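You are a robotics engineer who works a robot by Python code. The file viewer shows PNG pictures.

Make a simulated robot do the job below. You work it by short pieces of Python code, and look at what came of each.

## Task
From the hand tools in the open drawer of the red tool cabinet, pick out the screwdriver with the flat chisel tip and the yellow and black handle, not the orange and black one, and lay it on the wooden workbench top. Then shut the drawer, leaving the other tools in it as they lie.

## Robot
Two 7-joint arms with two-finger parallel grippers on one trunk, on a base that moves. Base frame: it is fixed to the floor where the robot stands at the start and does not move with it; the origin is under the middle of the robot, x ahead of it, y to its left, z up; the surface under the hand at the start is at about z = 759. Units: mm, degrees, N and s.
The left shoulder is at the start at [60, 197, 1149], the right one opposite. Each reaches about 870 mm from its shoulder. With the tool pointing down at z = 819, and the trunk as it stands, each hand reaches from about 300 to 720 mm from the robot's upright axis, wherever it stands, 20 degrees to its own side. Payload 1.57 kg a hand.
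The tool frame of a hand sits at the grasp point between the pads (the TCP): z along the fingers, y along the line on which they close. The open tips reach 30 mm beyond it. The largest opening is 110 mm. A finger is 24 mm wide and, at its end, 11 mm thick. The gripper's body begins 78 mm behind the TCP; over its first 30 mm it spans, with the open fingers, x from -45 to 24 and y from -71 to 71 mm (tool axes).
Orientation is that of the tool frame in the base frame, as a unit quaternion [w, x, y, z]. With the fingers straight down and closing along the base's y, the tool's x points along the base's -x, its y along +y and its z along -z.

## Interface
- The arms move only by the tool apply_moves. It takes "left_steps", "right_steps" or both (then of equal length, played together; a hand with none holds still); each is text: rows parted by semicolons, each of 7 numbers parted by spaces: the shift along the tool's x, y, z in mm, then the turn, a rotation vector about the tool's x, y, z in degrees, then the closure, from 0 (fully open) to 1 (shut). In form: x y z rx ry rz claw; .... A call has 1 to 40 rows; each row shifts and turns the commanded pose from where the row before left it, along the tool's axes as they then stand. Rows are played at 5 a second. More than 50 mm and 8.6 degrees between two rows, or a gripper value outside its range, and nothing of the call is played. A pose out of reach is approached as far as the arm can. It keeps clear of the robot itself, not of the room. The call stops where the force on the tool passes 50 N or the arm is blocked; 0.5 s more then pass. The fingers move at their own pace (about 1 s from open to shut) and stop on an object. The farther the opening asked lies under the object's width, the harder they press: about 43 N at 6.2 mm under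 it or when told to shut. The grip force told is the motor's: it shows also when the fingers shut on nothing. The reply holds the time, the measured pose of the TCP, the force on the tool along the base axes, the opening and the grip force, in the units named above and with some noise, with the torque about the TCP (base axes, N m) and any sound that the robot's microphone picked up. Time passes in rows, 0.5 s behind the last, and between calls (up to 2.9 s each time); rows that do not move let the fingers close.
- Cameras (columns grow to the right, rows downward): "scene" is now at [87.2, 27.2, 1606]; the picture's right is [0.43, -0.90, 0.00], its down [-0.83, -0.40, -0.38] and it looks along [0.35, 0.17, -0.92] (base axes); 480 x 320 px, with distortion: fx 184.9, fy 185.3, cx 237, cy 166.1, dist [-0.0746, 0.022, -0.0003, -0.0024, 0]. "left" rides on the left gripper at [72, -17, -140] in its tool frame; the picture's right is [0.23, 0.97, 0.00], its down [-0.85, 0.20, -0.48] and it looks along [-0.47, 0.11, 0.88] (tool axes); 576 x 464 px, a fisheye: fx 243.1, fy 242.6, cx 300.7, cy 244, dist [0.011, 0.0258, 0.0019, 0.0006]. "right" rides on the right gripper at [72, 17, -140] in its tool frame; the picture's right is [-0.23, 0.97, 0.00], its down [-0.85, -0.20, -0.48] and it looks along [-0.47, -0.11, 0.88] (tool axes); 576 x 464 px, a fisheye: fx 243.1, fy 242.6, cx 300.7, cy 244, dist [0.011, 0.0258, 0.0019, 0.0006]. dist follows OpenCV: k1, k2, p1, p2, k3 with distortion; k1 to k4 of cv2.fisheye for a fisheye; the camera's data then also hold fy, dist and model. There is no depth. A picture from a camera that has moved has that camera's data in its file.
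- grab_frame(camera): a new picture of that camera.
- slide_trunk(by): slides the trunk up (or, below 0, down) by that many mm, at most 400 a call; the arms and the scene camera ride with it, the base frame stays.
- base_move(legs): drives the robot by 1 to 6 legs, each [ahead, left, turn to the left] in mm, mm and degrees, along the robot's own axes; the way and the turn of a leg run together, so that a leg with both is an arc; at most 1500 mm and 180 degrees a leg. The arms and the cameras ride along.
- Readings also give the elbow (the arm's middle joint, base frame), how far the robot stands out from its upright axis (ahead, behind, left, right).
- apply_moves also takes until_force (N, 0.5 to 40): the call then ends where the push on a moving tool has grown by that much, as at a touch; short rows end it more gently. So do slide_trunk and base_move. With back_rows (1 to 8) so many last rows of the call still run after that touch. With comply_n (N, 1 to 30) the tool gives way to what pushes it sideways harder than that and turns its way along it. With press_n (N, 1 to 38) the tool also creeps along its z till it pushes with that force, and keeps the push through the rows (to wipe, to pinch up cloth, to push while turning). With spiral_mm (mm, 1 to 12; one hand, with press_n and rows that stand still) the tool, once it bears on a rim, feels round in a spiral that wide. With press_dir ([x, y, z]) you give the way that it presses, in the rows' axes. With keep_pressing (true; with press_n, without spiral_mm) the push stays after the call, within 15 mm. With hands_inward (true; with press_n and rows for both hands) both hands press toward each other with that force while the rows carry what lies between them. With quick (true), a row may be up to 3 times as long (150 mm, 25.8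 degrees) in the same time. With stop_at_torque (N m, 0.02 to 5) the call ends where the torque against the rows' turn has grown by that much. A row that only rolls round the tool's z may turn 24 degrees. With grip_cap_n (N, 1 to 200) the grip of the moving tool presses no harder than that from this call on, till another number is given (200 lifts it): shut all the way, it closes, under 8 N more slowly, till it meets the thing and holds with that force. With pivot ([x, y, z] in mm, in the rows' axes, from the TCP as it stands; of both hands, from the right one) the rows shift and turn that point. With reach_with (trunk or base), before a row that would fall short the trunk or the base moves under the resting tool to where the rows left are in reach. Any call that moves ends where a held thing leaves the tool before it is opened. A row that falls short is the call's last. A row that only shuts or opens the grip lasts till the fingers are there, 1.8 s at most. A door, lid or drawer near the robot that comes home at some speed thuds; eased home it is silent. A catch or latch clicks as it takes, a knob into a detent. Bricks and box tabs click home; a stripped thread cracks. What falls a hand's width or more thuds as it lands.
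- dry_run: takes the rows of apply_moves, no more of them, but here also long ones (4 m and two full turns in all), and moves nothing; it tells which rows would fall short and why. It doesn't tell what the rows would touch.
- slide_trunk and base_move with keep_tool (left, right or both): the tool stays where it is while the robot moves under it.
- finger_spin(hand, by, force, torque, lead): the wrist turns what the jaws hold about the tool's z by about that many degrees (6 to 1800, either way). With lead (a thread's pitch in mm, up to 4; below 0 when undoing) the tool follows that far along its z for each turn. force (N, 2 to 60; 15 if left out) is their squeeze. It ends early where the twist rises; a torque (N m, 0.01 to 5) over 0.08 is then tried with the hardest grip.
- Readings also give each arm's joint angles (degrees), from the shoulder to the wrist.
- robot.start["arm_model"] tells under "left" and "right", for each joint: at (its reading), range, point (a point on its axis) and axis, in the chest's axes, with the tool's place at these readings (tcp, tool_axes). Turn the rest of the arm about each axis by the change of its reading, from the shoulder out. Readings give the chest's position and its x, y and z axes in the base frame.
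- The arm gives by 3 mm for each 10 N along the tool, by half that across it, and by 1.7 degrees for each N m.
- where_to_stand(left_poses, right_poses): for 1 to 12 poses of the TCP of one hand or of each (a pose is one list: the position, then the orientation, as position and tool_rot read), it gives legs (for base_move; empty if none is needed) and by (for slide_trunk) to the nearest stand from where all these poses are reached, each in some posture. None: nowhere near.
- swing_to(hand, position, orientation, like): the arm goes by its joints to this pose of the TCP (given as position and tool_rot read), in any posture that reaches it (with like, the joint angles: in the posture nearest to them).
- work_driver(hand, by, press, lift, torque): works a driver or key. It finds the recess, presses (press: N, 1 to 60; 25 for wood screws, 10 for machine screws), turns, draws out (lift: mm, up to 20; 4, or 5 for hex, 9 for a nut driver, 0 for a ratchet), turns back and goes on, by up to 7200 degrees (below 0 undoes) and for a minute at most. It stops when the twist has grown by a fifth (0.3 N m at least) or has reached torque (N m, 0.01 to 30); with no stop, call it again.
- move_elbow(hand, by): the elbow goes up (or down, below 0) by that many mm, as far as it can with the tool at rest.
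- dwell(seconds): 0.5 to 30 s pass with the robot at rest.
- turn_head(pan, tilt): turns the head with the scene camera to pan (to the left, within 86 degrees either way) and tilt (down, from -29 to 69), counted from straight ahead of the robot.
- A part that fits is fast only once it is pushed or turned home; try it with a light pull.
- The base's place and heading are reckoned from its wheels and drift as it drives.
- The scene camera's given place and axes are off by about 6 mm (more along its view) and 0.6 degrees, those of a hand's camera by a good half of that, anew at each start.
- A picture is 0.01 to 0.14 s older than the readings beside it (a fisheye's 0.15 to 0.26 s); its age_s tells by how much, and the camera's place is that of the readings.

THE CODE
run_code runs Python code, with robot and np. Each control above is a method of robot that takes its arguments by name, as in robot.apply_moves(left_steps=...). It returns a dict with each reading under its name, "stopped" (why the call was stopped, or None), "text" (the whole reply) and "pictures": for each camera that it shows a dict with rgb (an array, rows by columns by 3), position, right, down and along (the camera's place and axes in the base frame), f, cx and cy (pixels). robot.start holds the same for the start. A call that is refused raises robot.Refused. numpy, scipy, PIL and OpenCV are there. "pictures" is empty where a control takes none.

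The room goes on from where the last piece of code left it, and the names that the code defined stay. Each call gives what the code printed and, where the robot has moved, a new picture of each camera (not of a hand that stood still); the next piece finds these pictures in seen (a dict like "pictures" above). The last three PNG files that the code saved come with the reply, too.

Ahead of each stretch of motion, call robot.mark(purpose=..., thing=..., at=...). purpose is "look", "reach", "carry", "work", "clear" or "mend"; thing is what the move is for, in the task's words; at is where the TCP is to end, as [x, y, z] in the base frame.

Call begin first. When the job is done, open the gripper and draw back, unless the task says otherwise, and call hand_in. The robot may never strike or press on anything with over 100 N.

Request:
begin()

```text
The code runs in /workdir/runs/start0.
t: 0.0
left_position: [338.5, 298.1, 1053.5]
left_tool_rot: [-0.001, 0.0, 1.0, 0.001]
left_ft_force: [0.4, -0.5, -0.3]
left_ft_torque: [-0.01, -0.02, -0.01]
left_width: 109.9
left_gripper_force: 0.1
left_joint angles: [19.9, -1.5, 0.1, 129.3, 0.0, 52.1, -19.8]
left_elbow: [85.9, 208.5, 1459.9]
right_position: [510.1, -44.6, 1027.6]
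right_tool_rot: [-0.001, 0.0, 1.0, -0.001]
right_ft_force: [0.7, 0.5, 0.7]
right_ft_torque: [0.02, 0.01, 0.01]
right_width: 110.0
right_gripper_force: 0.1
right_joint angles: [-21.7, 30.6, -4.1, 90.0, 2.4, 59.5, 17.0]
right_elbow: [237.9, -131.7, 1396.6]
trunk travel left (down, up): [-644.0, 346.0]
robot x, y, heading: [-2.6, -0.4, 0.1]
stands out: [559.0, 290.0, 369.0, 283.0]
chest position: [2.8, 1.6, 1147.6]
chest axes: [[1.0, 0.0, -0.0018], [0.0, 1.0, -0.0009], [0.0018, 0.0009, 1.0]]
head pan, tilt: [25.5, 67.3]
at 0 s; pictures: scene, right, left
```

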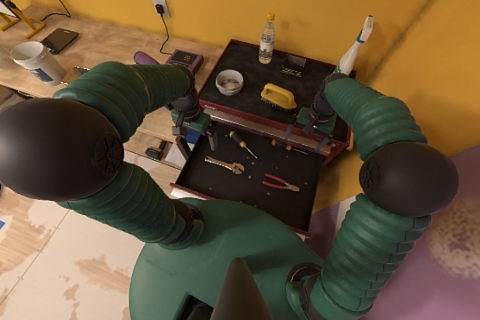

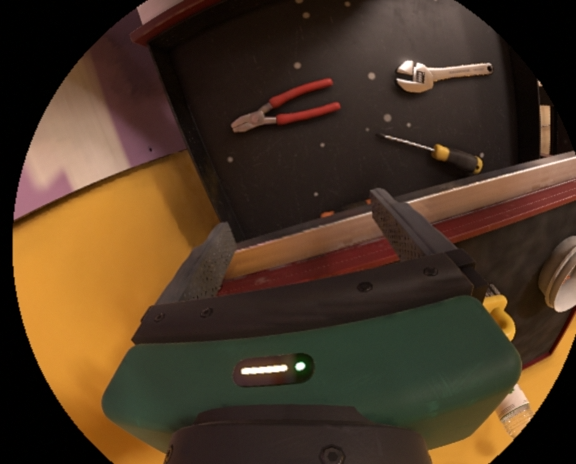

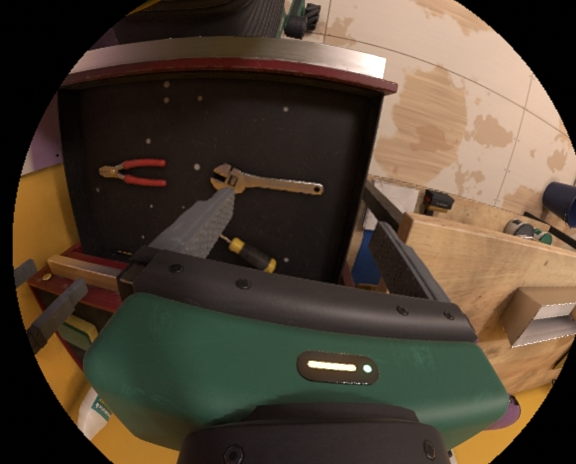

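```python
import cv2, os
from PIL import Image
print(robot.start.keys())
for k,v in robot.start['pictures'].items():
    print(k,{a:b for a,b in v.items() if a!='rgb'})
print(robot.start['arm_model'])
def save(p,name,s=3,box=None):
    im=p['rgb']
    if box: im=im[box[1]:box[3],box[0]:box[2]]
    Image.fromarray(cv2.resize(im,None,fx=s,fy=s,interpolation=cv2.INTER_CUBIC)).save(name)
P0=robot.start['pictures']
save(P0['scene'],'a.png',3);save(P0['right'],'b.png',2.5);save(P0['left'],'c.png',2.5)
print([m for m in dir(robot) if not m.startswith('_')])
```

```text
dict_keys(['stopped', 'text', 't', 'left_position', 'left_tool_rot', 'left_ft_force', 'left_ft_torque', 'left_width', 'left_gripper_force', 'left_joint angles', 'left_elbow', 'right_position', 'right_tool_rot', 'right_ft_force', 'right_ft_torque', 'right_width', 'right_gripper_force', 'right_joint angles', 'right_elbow', 'trunk travel left (down, up)', 'robot x, y, heading', 'stands out', 'chest position', 'chest axes', 'head pan, tilt', 'pictures', 'arm_model'])
scene {'position': array([  87.2,   27.2, 1606. ]), 'right': array([ 0.4302, -0.9027,  0.    ]), 'down': array([-0.8333, -0.3972, -0.3845]), 'along': array([ 0.3471,  0.1654, -0.9231]), 'f': 184.9, 'cx': 237.0, 'cy': 166.1, 'fy': 185.3, 'dist': array([-0.0746,  0.022 , -0.0003, -0.0024,  0.    ]), 'model': 'radial', 'age_s': 0.132}
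right {'position': array([ 439.1,  -27. , 1167.1]), 'right': array([ 0.2278,  0.9737, -0.0018]), 'down': array([ 0.8557, -0.1993,  0.4775]), 'along': array([ 0.4646, -0.1103, -0.8786]), 'f': 243.1, 'cx': 300.7, 'cy': 244.0, 'fy': 242.6, 'dist': array([0.011 , 0.0258, 0.0019, 0.0006]), 'model': 'fisheye', 'age_s': 0.197}
left {'position': array([ 268.1,  282.4, 1192.2]), 'right': array([-2.284e-01,  9.736e-01, -8.000e-04]), 'down': array([0.8558, 0.2012, 0.4765]), 'along': array([ 0.4641,  0.1082, -0.8792]), 'f': 243.1, 'cx': 300.7, 'cy': 244.0, 'fy': 242.6, 'dist': array([0.011 , 0.0258, 0.0019, 0.0006]), 'model': 'fisheye', 'age_s': 0.189}
{'left': {'at': [19.94, -1.45, 0.15, 129.29, 0.02, 52.12, -19.82], 'range': [[-129.0, 129.0], [-18.0, 155.0], [-147.0, 147.0], [2.0, 147.0], [-164.0, 164.0], [-115.0, 115.0], [-172.0, 172.0]], 'point': [[58.1, 196.3, -98.8], [57.9, 196.2, 1.2], [55.5, 195.3, 94.4], [83.3, 205.3, 312.7], [177.4, 239.2, 280.2], [334.0, 295.6, 151.5], [334.2, 295.6, 81.5]], 'axis': [[-0.0018, -0.0009, 1.0], [-0.3411, 0.94, 0.0002], [0.0256, 0.0095, -0.9996], [-0.3387, 0.9409, 0.0002], [-0.7442, -0.2681, 0.6118], [-0.3389, 0.9408, -0.0001], [-0.0026, -0.0009, 1.0]], 'slides': [False, False, False, False, False, False, False], 'tcp': [334.6, 295.8, -91.5], 'tool_axes': [[-1.0, 0.0001, -0.0026], [0.0001, 1.0, 0.0009], [0.0026, 0.0009, -1.0]]}, 'right': {'at': [-21.74, 30.57, -4.08, 90.02, 2.4, 59.45, 17.01], 'range': [[-129.0, 129.0], [-18.0, 155.0], [-147.0, 147.0], [2.0, 147.0], [-164.0, 164.0], [-115.0, 115.0], [-172.0, 172.0]], 'point': [[58.1, -198.1, -99.1], [57.9, -198.2, 0.9], [101.8, -180.7, 81.2], [233.4, -130.9, 250.7], [331.8, -99.3, 231.2], [505.3, -46.2, 124.8], [505.5, -46.1, 54.8]], 'axis': [[0.0018, 0.0009, -1.0], [-0.3703, 0.9289, 0.0001],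 [0.4709, 0.1876, 0.862], [-0.3125, 0.9493, -0.0359], [0.8249, 0.2524, -0.5059], [-0.2925, 0.9563, 0.0001], [0.0026, 0.0009, -1.0]], 'slides': [False, False, False, False, False, False, False], 'tcp': [506.0, -46.0, -118.2], 'tool_axes': [[-1.0, 0.0001, -0.0026], [0.0001, 1.0, 0.0009], [0.0026, 0.0009, -1.0]]}}
['Refused', 'start']
at 0 s; pictures: a.png, b.png, c.png
```

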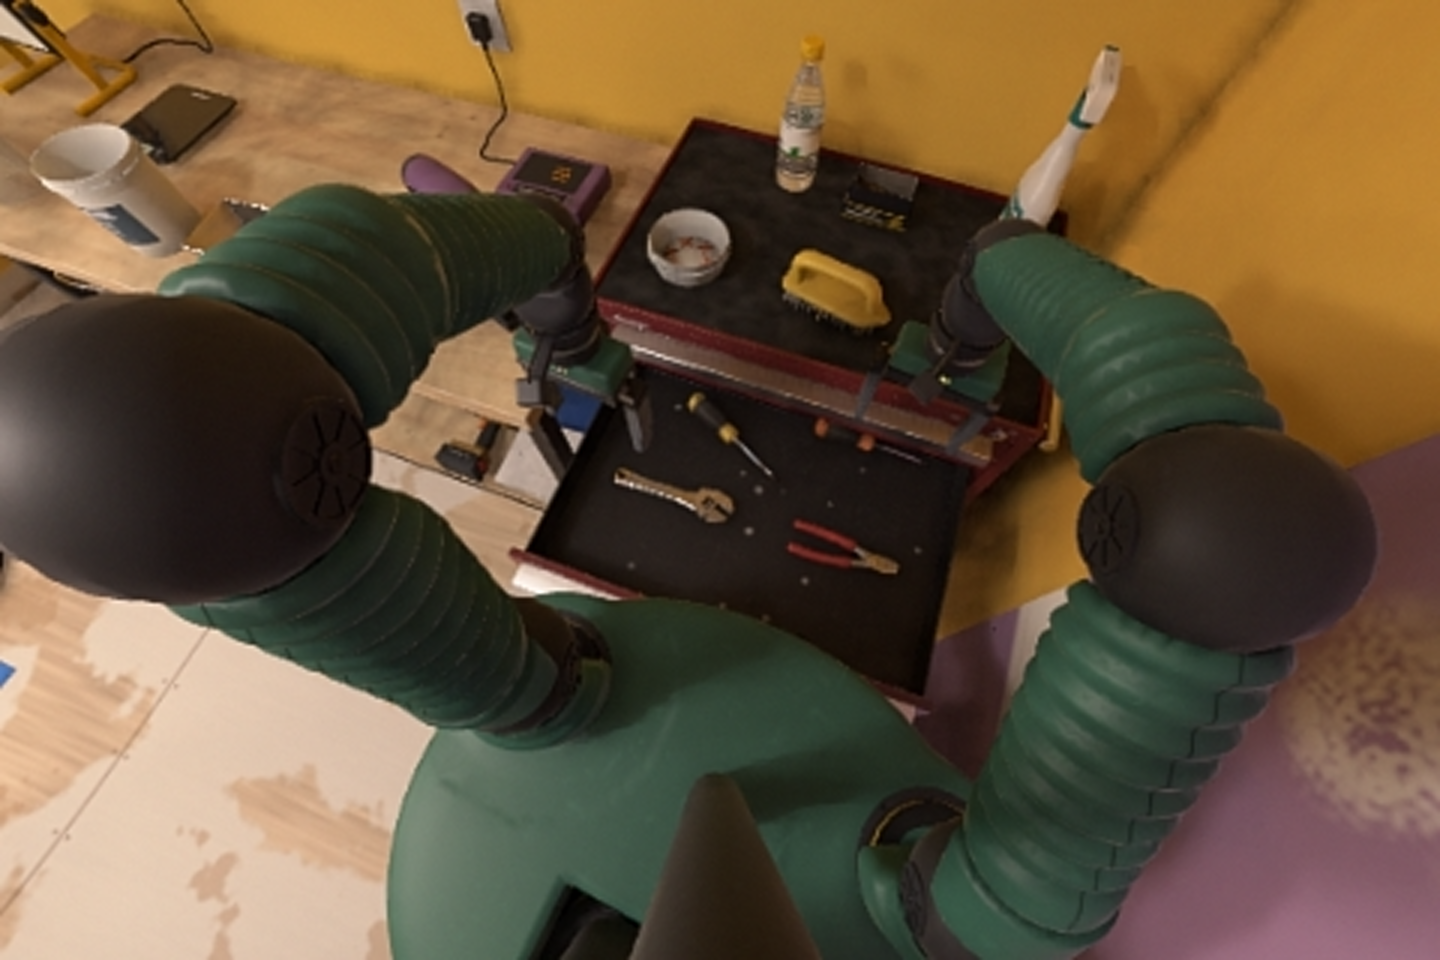

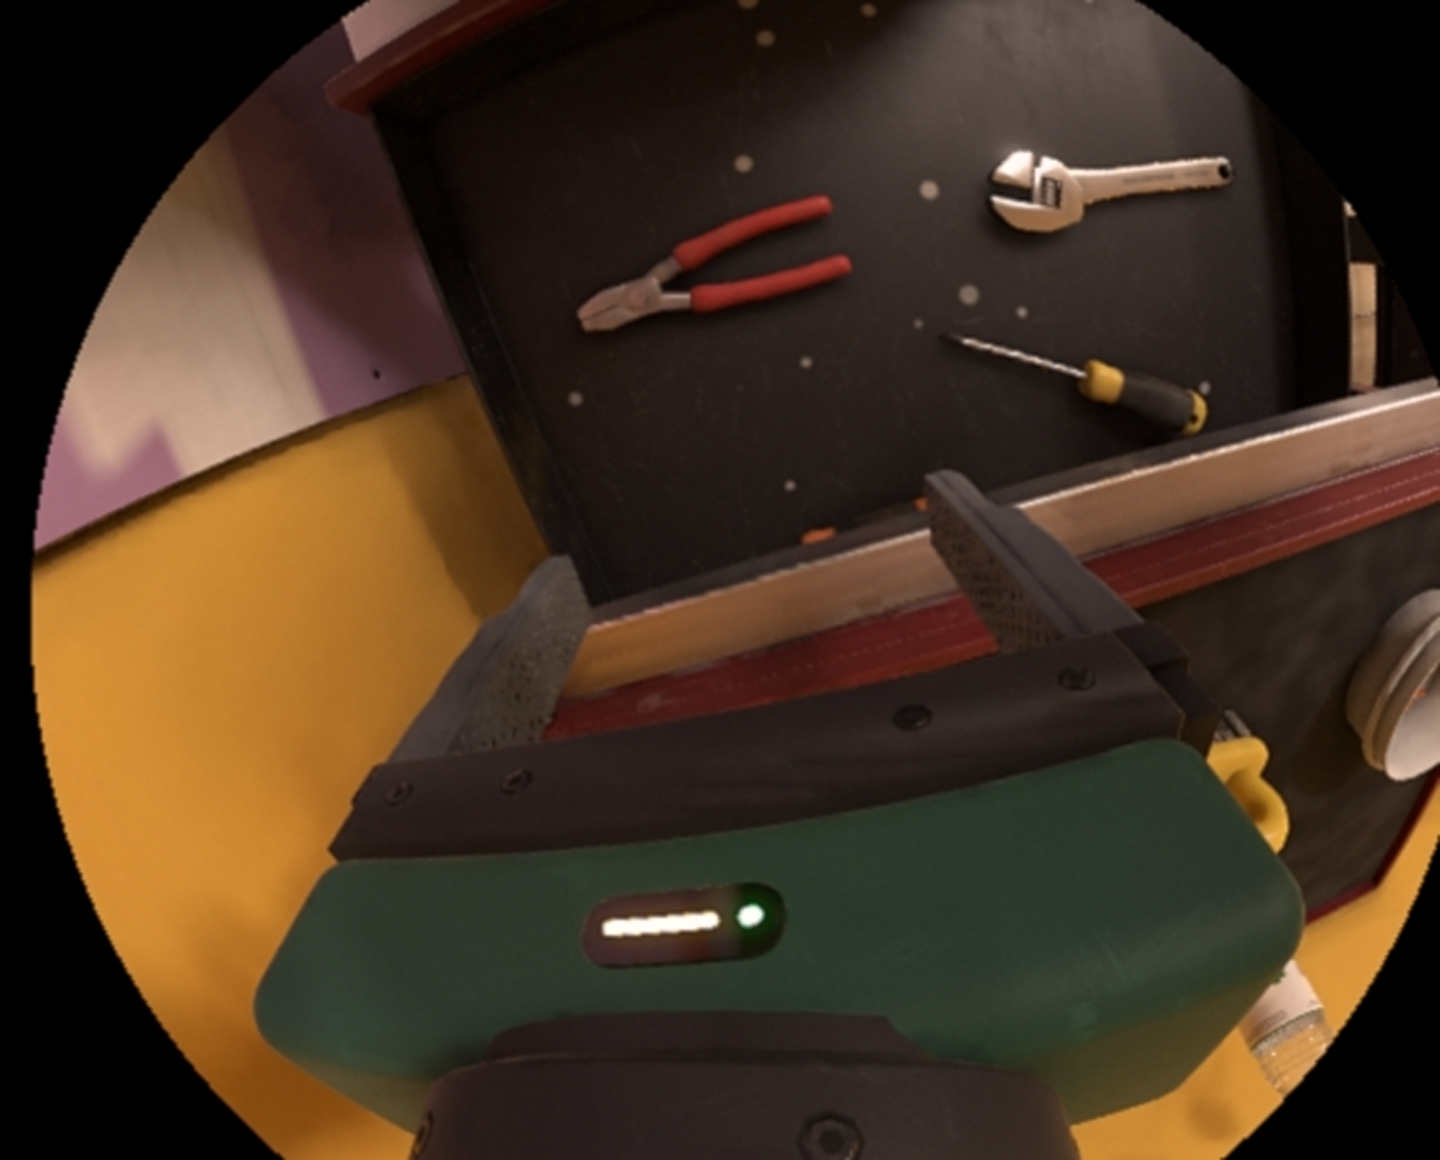

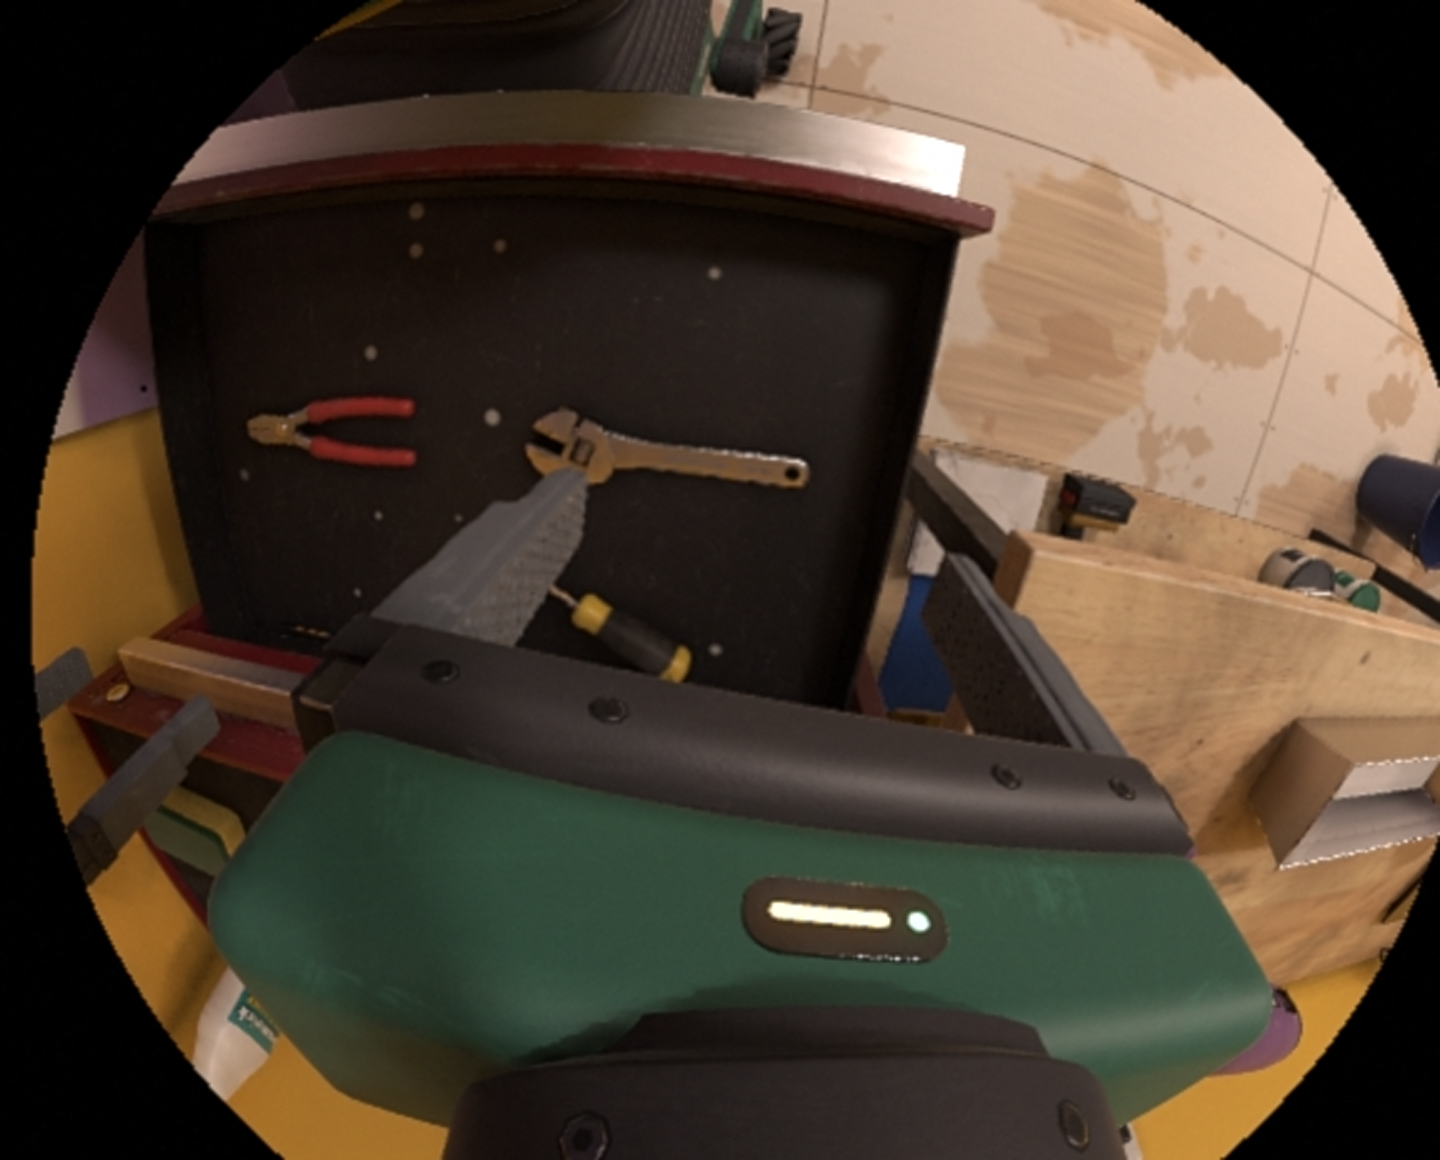

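```python
from scipy.spatial.transform import Rotation as Rot
np.set_printoptions(precision=1,suppress=True)
def K(p): return np.array([[p['f'],0,p['cx']],[0,p['fy'],p['cy']],[0,0,1.]])
def Rc(p): return np.array([p['right'],p['down'],p['along']]).T
def ray(p,u,v):
    pt=np.array([[[u,v]]],float)
    if p['model']=='fisheye': n=cv2.fisheye.undistortPoints(pt,K(p),np.array(p['dist'],float))[0,0]
    else: n=cv2.undistortPointsIter(pt,K(p),np.array(p['dist'],float),None,None,(cv2.TERM_CRITERIA_COUNT|cv2.TERM_CRITERIA_EPS,100,1e-9))[0,0] if hasattr(cv2,'undistortPointsIter') else cv2.undistortPoints(pt,K(p),np.array(p['dist'],float))[0,0]
    d=Rc(p)@np.array([n[0],n[1],1]); return d/np.linalg.norm(d)
def onz(p,u,v,z):
    d=ray(p,u,v);o=np.array(p['position']);return o+d*(z-o[2])/d[2]
def proj(p,X):
    X=np.atleast_2d(np.array(X,float)); c=(X-np.array(p['position']))@Rc(p)
    if p['model']=='fisheye':
        r=np.hypot(c[:,0],c[:,1]);th=np.arctan2(r,c[:,2]);k=p['dist']
        td=th*(1+k[0]*th**2+k[1]*th**4+k[2]*th**6+k[3]*th**8)
        return np.c_[p['cx']+p['f']*td*c[:,0]/(r+1e-9),p['cy']+p['fy']*td*c[:,1]/(r+1e-9)]
    x=c[:,0]/c[:,2];y=c[:,1]/c[:,2];k1,k2,p1,p2,k3=p['dist'];r2=x*x+y*y
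    s=1+k1*r2+k2*r2*r2+k3*r2**3
    o=np.c_[p['cx']+p['f']*(x*s+2*p1*x*y+p2*(r2+2*x*x)),p['cy']+p['fy']*(y*s+p1*(r2+2*y*y)+2*p2*x*y)]
    o[c[:,2]<=0]=-1e4
    return o
def tri(*obs):
    A=np.zeros((3,3));b=np.zeros(3)
    for p,u,v in obs:
        d=ray(p,u,v);M=np.eye(3)-np.outer(d,d);A+=M;b+=M@np.array(p['position'])
    X=np.linalg.solve(A,b)
    res=[float(np.linalg.norm(np.cross(ray(p,u,v),X-np.array(p['position'])))) for p,u,v in obs]
    return X,np.round(res,1)
def S(u,v): return (P0['scene'],(u+.5)/3-.5,(v+.5)/3-.5)
def R_(u,v): return (P0['right'],(u+.5)/2.5-.5,(v+.5)/2.5-.5)
def L_(u,v): return (P0['left'],(u+.5)/2.5-.5,(v+.5)/2.5-.5)
print('dot',tri(S(749,531),R_(929,189),L_(492,417)))
print('dot2',tri(S(805,581),R_(743,163),L_(371,353)))
print('dot3',tri(S(918,550),R_(575,399),L_(244,474)))
print('dot4',tri(R_(1205,387),L_(716,649)))
print('wrench hole',tri(S(623,476),R_(1224,172),L_(792,473)))
print('collar',tri(S(729,433),R_(1102,382),L_(591,614)))
print('butt',tri(S(696,402),R_(1197,412),L_(678,665)))
print('tip',tri(S(779,484),R_(940,336)))
print('drawer front left corner top',tri(S(512,551),L_(994,212)))
print('drawer front right corner top',tri(S(930,703),R_(328,92)))
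print('handle left',tri(S(514,585),L_(964,146)))
print('cabinet top front right',tri(S(1045,432),L_(70,710)))
print('top handle right end',tri(S(988,465),L_(120,652)))
def ortho(p,z,x0,x1,y0,y1,s=1.):
    xs=np.arange(x1,x0,-1/s);ys=np.arange(y1,y0,-1/s)
    X,Y=np.meshgrid(xs,ys,indexing='ij')
    uv=proj(p,np.c_[X.ravel(),Y.ravel(),np.full(X.size,z)]).astype(np.float32)
    im=cv2.remap(p['rgb'],uv[:,0].reshape(X.shape),uv[:,1].reshape(X.shape),cv2.INTER_CUBIC)
    return im
def grid(im,x0,x1,y0,y1,s,step=50):
    im=im.copy();ov=im.copy()
    for x in range(int(np.ceil(x0/step))*step,x1+1,step):
        r=int((x1-x)*s);cv2.line(ov,(0,r),(im.shape[1],r),(0,255,255),1)
    for y in range(int(np.ceil(y0/step))*step,y1+1,step):
        c=int((y1-y)*s);cv2.line(ov,(c,0),(c,im.shape[0]),(0,255,255),1)
    im=cv2.addWeighted(im,.75,ov,.25,0)
    for x in range(int(np.ceil(x0/step))*step,x1+1,step):
        cv2.putText(im,str(x),(2,int((x1-x)*s)-2),0,.4,(0,255,255),1)
    for y in range(int(np.ceil(y0/step))*step,y1+1,step):
        cv2.putText(im,str(y),(int((y1-y)*s)+2,12),0,.4,(0,255,255),1)
    return im
save(P0['right'],'a.png',9,(360,110,500,190))
save(P0['scene'],'b.png',7,(190,100,340,210))
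save(P0['scene'],'c.png',6,(0,0,240,180))
```

```text
dot (array([382.3, 103.2, 751.9]), array([2.1, 1.4, 1.6]))
dot2 (array([344.3, -11.1, 750.8]), array([2.1, 2. , 1.8]))
dot3 (array([ 469.7, -160.7,  750.3]), array([2.9, 1.8, 1.8]))
dot4 (array([543.6, 314.6, 752.1]), array([0.2, 0.2]))
wrench hole (array([378.2, 335.1, 761.8]), array([3.4, 1.3, 2.3]))
collar (array([526.9, 206. , 766.1]), array([1.6, 0.9, 1. ]))
butt (array([554.3, 284.1, 775.4]), array([3.3, 3.1, 2.3]))
tip (array([480.3,  90.2, 757.3]), array([0.8, 0.8]))
drawer front left corner top (array([175.8, 395.1, 841.5]), array([4.2, 4.2]))
drawer front right corner top (array([ 236.2, -222. ,  842.8]), array([0.8, 0.8]))
handle left (array([136.1, 374.9, 817.1]), array([3.8, 3.8]))
cabinet top front right (array([ 616.7, -227.4,  958.9]), array([0.7, 0.7]))
top handle right end (array([ 565.1, -178.5,  917. ]), array([3.4, 3.4]))
at 0 s; pictures: a.png, b.png, c.png
```

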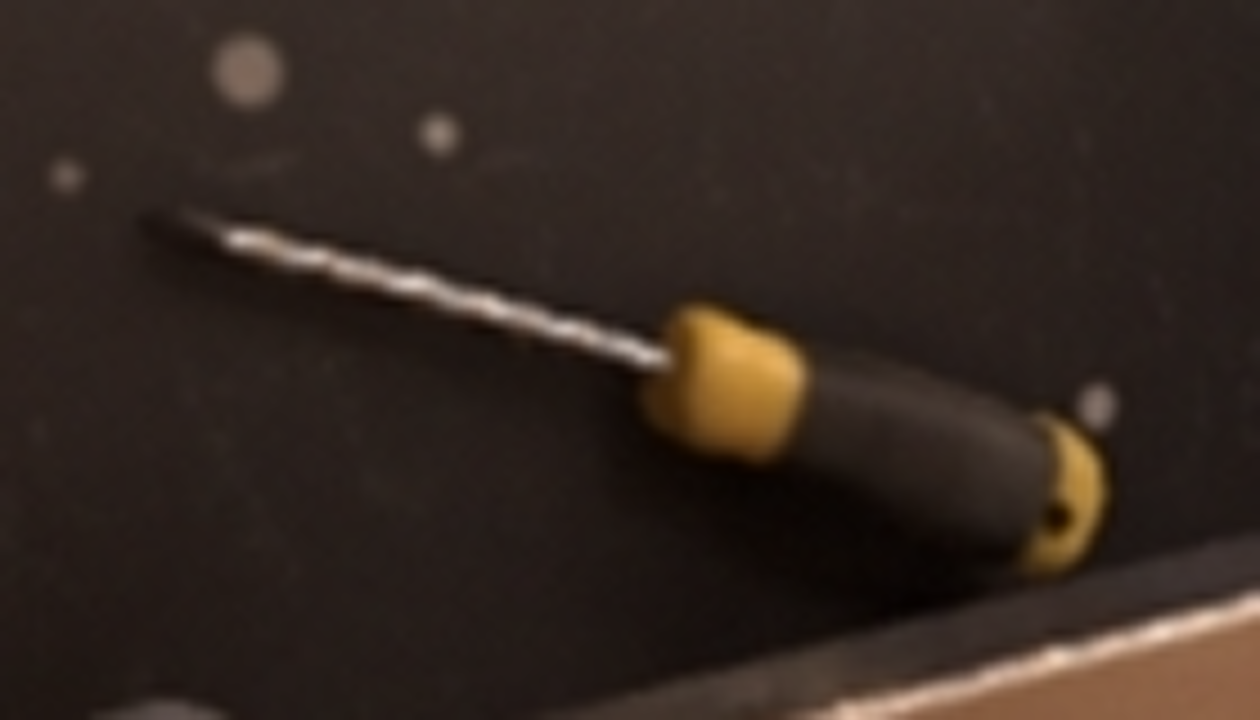

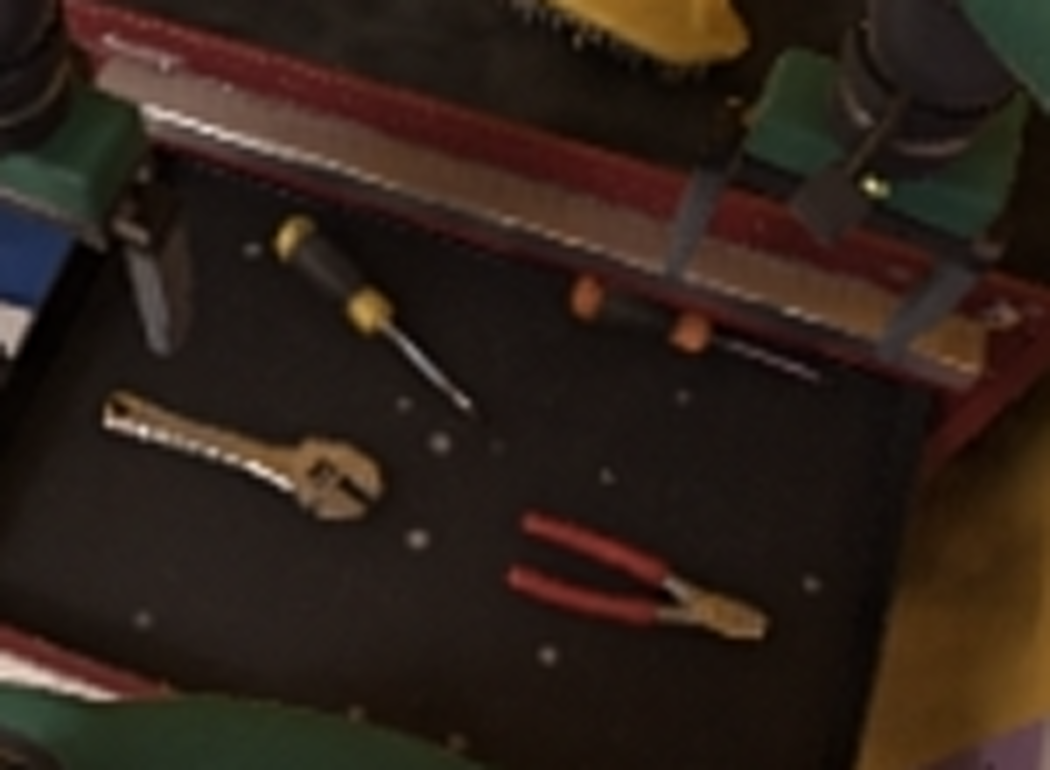

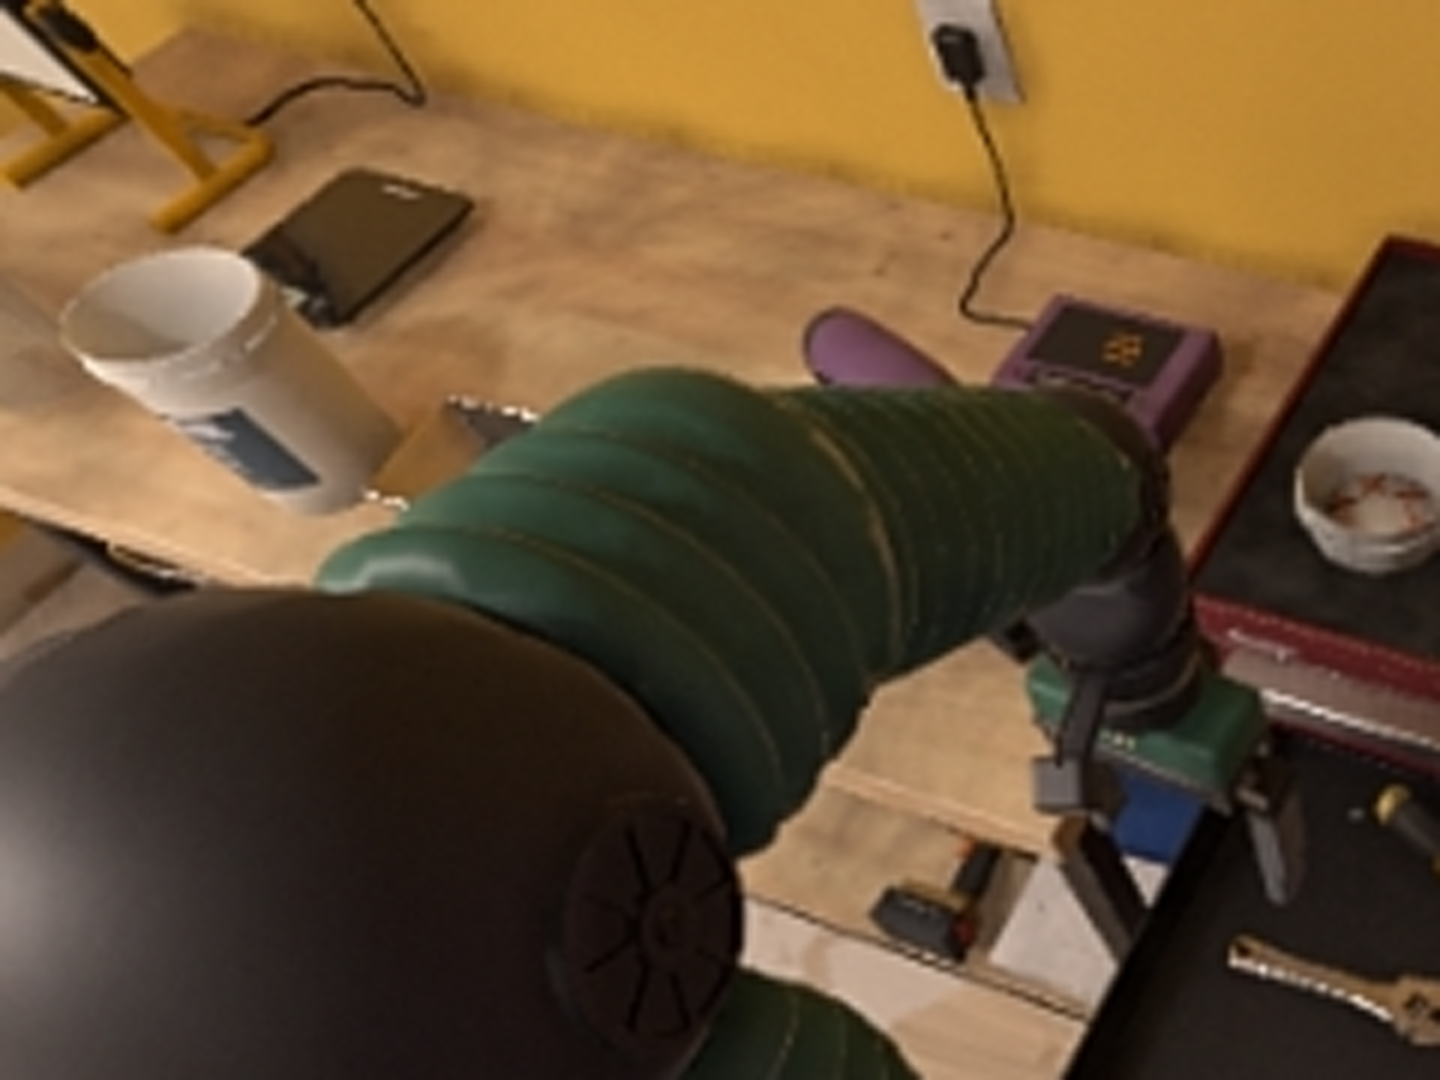

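```python
print('bench corner',tri((P0['scene'],1060/6-.5,820/6-.5),L_(1030,540)))
print('box corner',tri((P0['scene'],450/6-.5,402/6-.5),L_(1440,800)))
# edge of upper handle in the right cam & scene at different z
for z in (905,915,925,935,945):
    print(z,'R outer',onz(*R_(590,610),z),onz(*R_(1000,492),z),onz(*R_(1430,379),z))
    print(z,'R bright',onz(*R_(590,626),z),onz(*R_(1020,506),z),onz(*R_(1430,392),z))
    print(z,'R inner',onz(*R_(556,702),z),onz(*R_(1085,558),z),onz(*R_(1430,446),z))
    print(z,'S bright',onz(P0['scene'],160/7+189.5,112/7+99.5,z),onz(P0['scene'],810/7+189.5,317/7+99.5,z))
print('top',onz(*S(598,300),959),onz(*S(1045,432),959),onz(*S(695,120),959),onz(*S(1068,212),959))
ims=[]
for c in ('scene','right','left'):
    im=ortho(P0[c],766,100,750,-300,500,1.5)
    im=(255*(im/255.)**.65).astype(np.uint8)
    Image.fromarray(grid(im,100,750,-300,500,1.5)).save(c+'.png')
```

```text
bench corner (array([ 301.5,  359.8, 1063.9]), array([0.6, 0.6]))
box corner (array([ 489.8, 1220.7,  916.3]), array([8.7, 8.7]))
905 R outer [ 558.8 -139.3  905. ] [542.   68.2 905. ] [513.3 387.6 905. ]
905 R bright [ 567.5 -142.6  905. ] [551.   78.1 905. ] [521.7 389.6 905. ]
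905 R inner [ 609.5 -180.3  905. ] [586.4 114.4 905. ] [558.5 400.  905. ]
905 S bright [531.7 366.2 905. ] [570.1 -73.3 905. ]
915 R outer [ 554.2 -135.   915. ] [538.1  64.6 915. ] [510.4 371.7 915. ]
915 R bright [ 562.6 -138.2  915. ] [546.7  74.1 915. ] [518.6 373.7 915. ]
915 R inner [ 603.  -174.5  915. ] [580.8 109.  915. ] [554.  383.7 915. ]
915 S bright [525.4 361.4 915. ] [563.2 -71.9 915. ]
925 R outer [ 549.6 -130.7  925. ] [534.2  60.9 925. ] [507.6 355.9 925. ]
925 R bright [ 557.7 -133.8  925. ] [542.5  70.1 925. ] [515.4 357.8 925. ]
925 R inner [ 596.5 -168.6  925. ] [575.2 103.6 925. ] [549.4 367.4 925. ]
925 S bright [519.1 356.5 925. ] [556.3 -70.5 925. ]
935 R outer [ 545.1 -126.5  935. ] [530.2  57.3 935. ] [504.8 340.1 935. ]
935 R bright [ 552.8 -129.4  935. ] [538.2  66.1 935. ] [512.3 341.9 935. ]
935 R inner [ 590.  -162.8  935. ] [569.5  98.2 935. ] [544.9 351.1 935. ]
935 S bright [512.7 351.7 935. ] [549.4 -69.  935. ]
945 R outer [ 540.5 -122.2  945. ] [526.3  53.7 945. ] [502.  324.3 945. ]
945 R bright [ 547.9 -125.   945. ] [533.9  62.1 945. ] [509.1 326.  945. ]
945 R inner [ 583.5 -156.9  945. ] [563.9  92.8 945. ] [540.3 334.8 945. ]
945 S bright [506.4 346.9 945. ] [542.5 -67.6 945. ]
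top [549.5 437.2 959. ] [ 617.5 -227.3  959. ] [1000.3  495.8  959. ] [1072.8 -179.8  959. ]
at 0 s; pictures: scene.png, right.png, left.png
```

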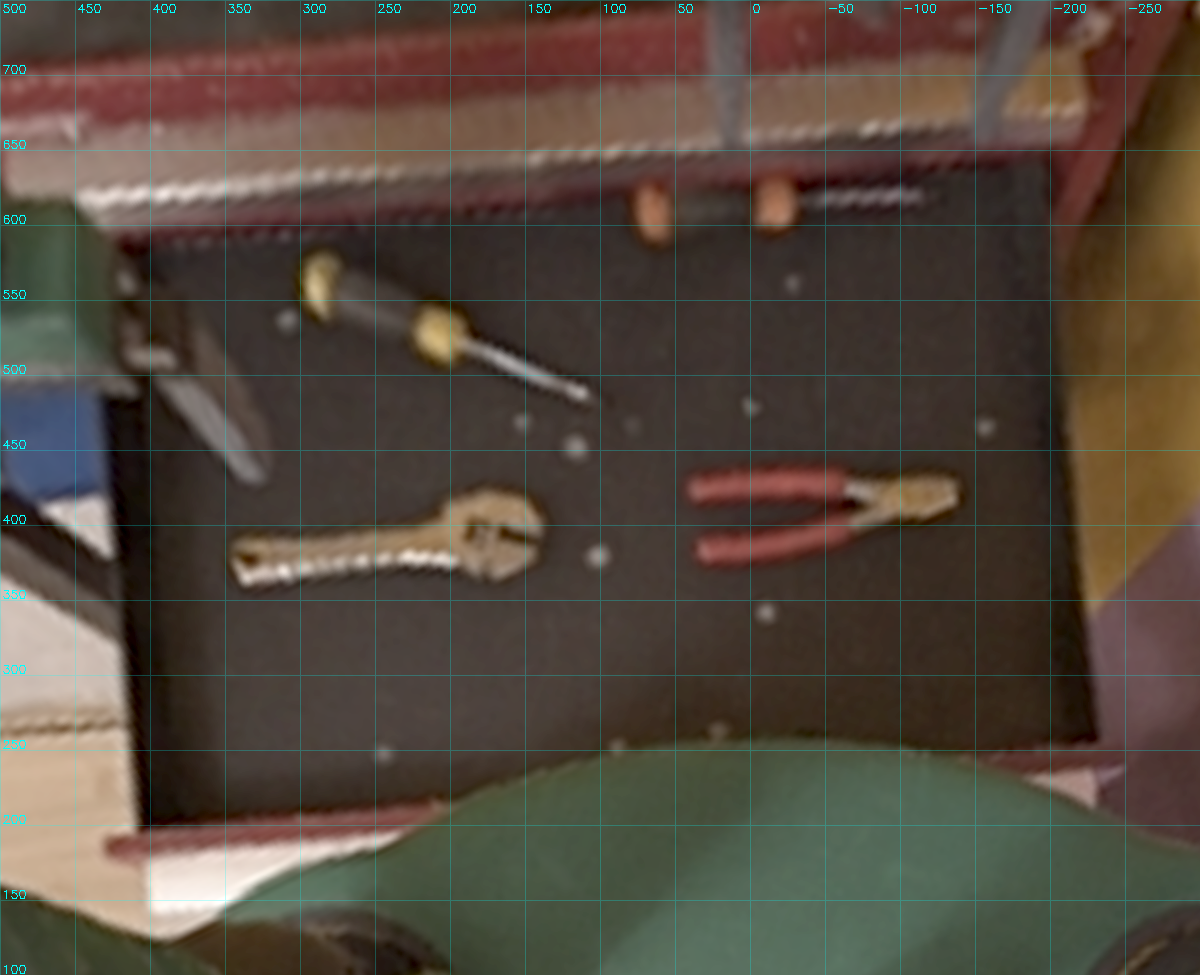

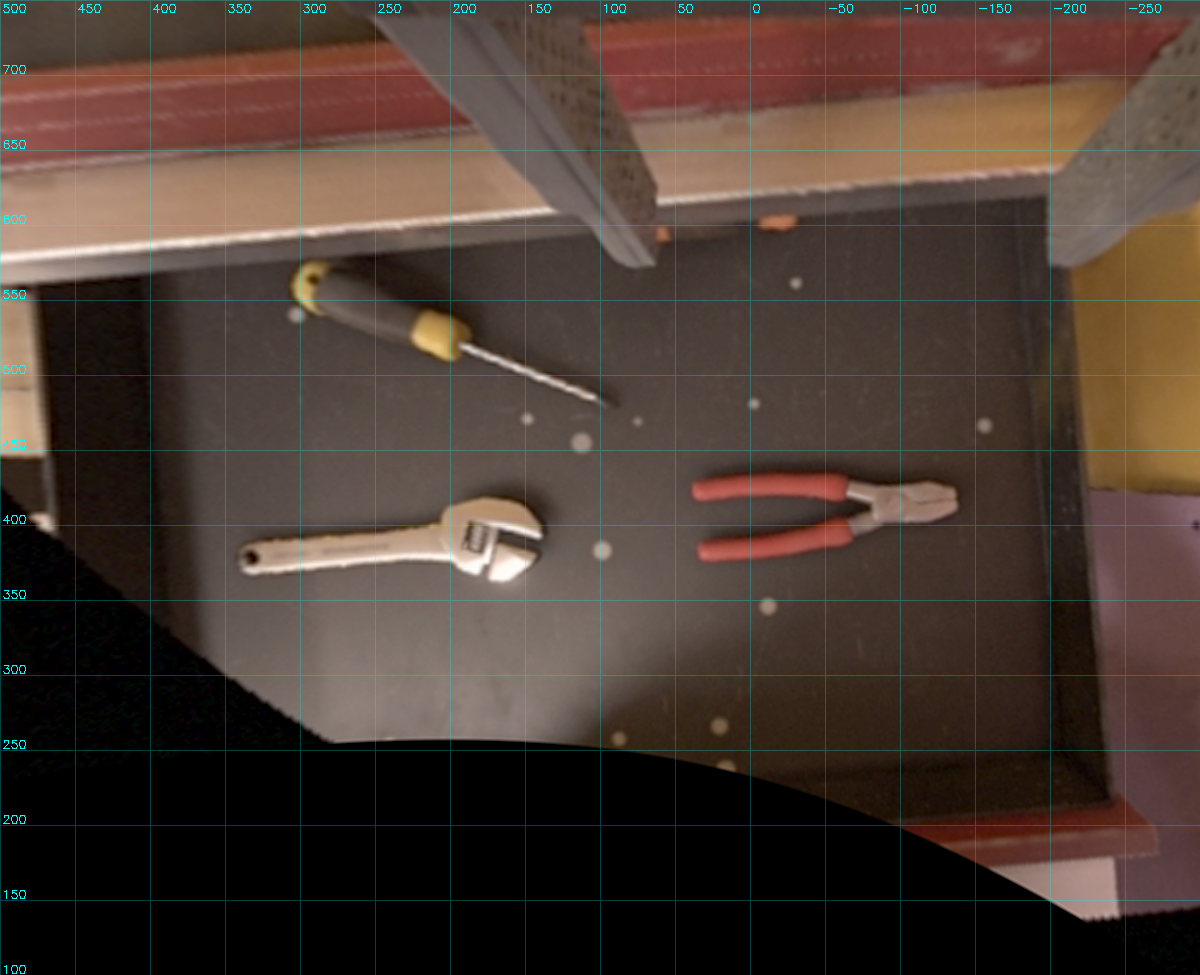

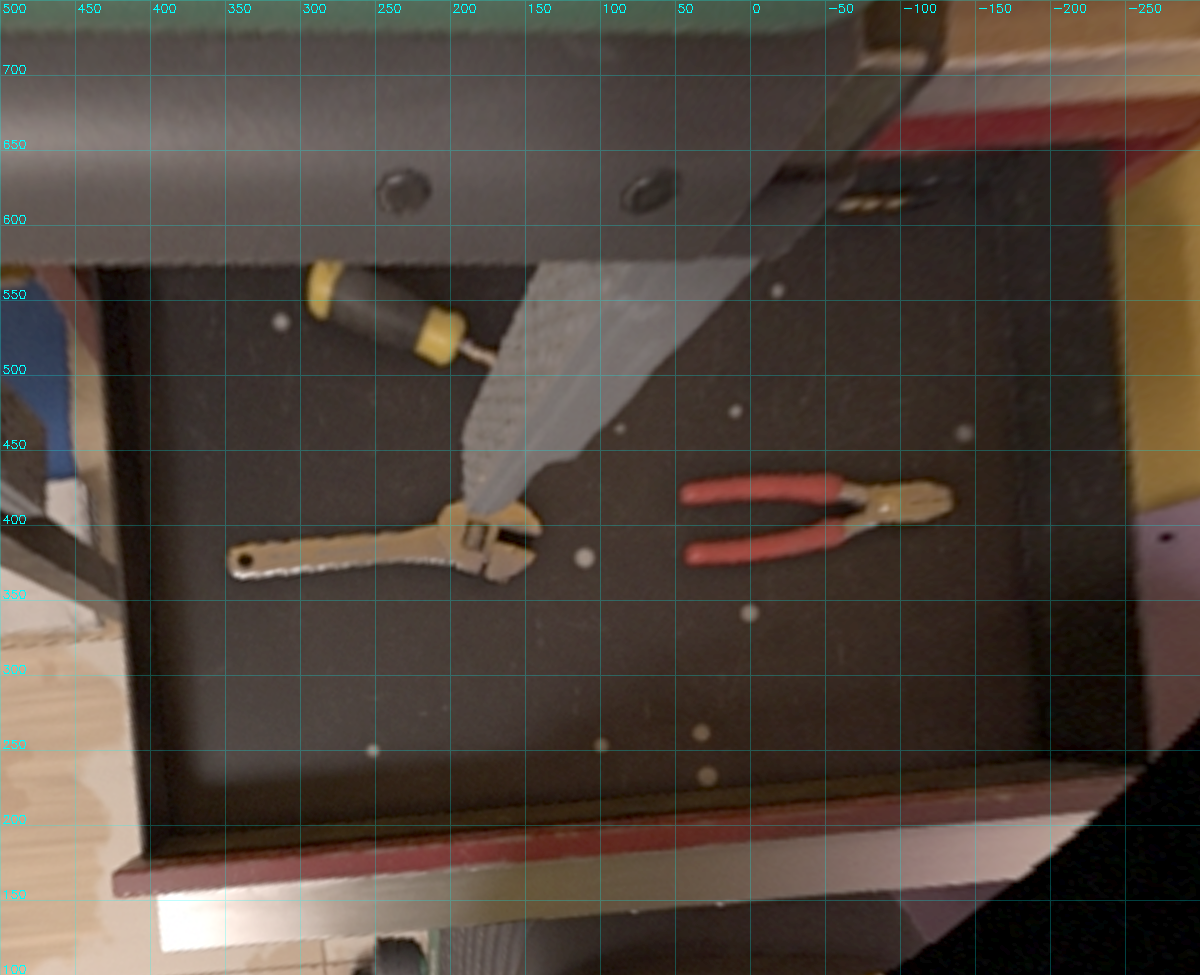

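```python
def Rq(q): return Rot.from_quat([q[1],q[2],q[3],q[0]]).as_matrix()
def Q(R):
    q=Rot.from_matrix(R).as_quat();return [float(q[3]),float(q[0]),float(q[1]),float(q[2])]
st=robot.start
def avg(cam,n=6):
    ps=[robot.grab_frame(camera=cam) for i in range(n)]
    p=dict(ps[-1]['pictures'][cam]);p['rgb']=np.mean([q['pictures'][cam]['rgb'] for q in ps],0).astype(np.uint8);return p
A0={c:avg(c,4) for c in('scene','left','right')}
pl=P0['left'];Rl=Rq(st['left_tool_rot']);tl=np.array(st['left_position'])
o=Rl.T@(pl['position']-tl);print('cam in tool',o)
def tool_on(u,v,ax,val):
    d=Rl.T@ray(*L_(u,v));return o+d*(val-o[ax])/d[ax]
for nm,uv in dict(g1=(345,735),g2=(1185,858),g3=(210,900),g4=(1272,1010),g5=(340,1090),r1=(335,715),r2=(385,650),r3=(1170,800),r4=(1190,850),c1=(640,1020),c2=(1030,1022)).items():
    print(nm,tool_on(*uv,0,24),tool_on(*uv,0,18))
for nm,uv in dict(t1=(583,468),t2=(585,530),t3=(515,643),t4=(465,630),t5=(500,560)).items(): print(nm,tool_on(*uv,1,-55))
for nm,uv in dict(t1=(947,555),t2=(922,612),t3=(972,730),t4=(1075,745)).items(): print(nm,tool_on(*uv,1,55))
for z in (1120,1140,1150): print(z,onz(*S(890,362),z),onz(*S(998,392),z),onz(*S(907,322),z),onz(*S(1010,345),z))
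def gam(p,g=.6):
    q=dict(p);q['rgb']=(255*(p['rgb']/255.)**g).astype(np.uint8);return q
save(gam(A0['scene']),'a.png',12,(270,65,360,160))
save(gam(A0['scene']),'b.png',12,(150,60,240,165))
save(gam(A0['left']),'c.png',7,(0,170,160,370))
```

```text
cam in tool [  70.7  -15.4 -138.6]
g1 [ 24.  -49.2 -97.1] [ 18.  -53.5 -91.8]
g2 [ 24.   57.1 -96.4] [ 18.   66.4 -91. ]
g3 [  24.   -50.6 -120. ] [  18.   -55.1 -117.6]
g4 [  24.    56.9 -120.9] [  18.    66.2 -118.6]
g5 [  24.   -33.  -130.2] [  18.   -35.3 -129.1]
r1 [ 24.  -52.  -94.7] [ 18.  -56.7 -89. ]
r2 [ 24.  -52.6 -81.3] [ 18.  -57.4 -73.9]
r3 [ 24.   62.3 -84.2] [ 18.   72.3 -77.2]
r4 [ 24.   59.3 -94.8] [ 18.   68.9 -89.2]
c1 [  24.   -13.3 -119.3] [  18.   -13.  -116.8]
c2 [  24.    21.4 -118. ] [  18.    26.2 -115.4]
t1 [ 14.5 -55.   34.9]
t2 [-12. -55.  50.]
t3 [-14.4 -55.  -19.5]
t4 [  7.5 -55.  -49.7]
t5 [ 13.7 -55.  -31.8]
t1 [17.7 55.  20.2]
t2 [-2.8 55.  21.9]
t3 [ -4.6  55.  -33. ]
t4 [ 18.7  55.  -65.5]
1120 [ 496.1   10.1 1120. ] [ 511.4 -106.9 1120. ] [ 557.1    9.4 1120. ] [ 579.1 -104.9 1120. ]
1140 [ 479.3   10.8 1140. ] [ 494.  -101.3 1140. ] [ 537.8   10.1 1140. ] [ 558.9  -99.5 1140. ]
1150 [ 470.9   11.1 1150. ] [ 485.2  -98.6 1150. ] [ 528.1   10.5 1150. ] [ 548.7  -96.7 1150. ]
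at 0 s; pictures: a.png, b.png, c.png
```

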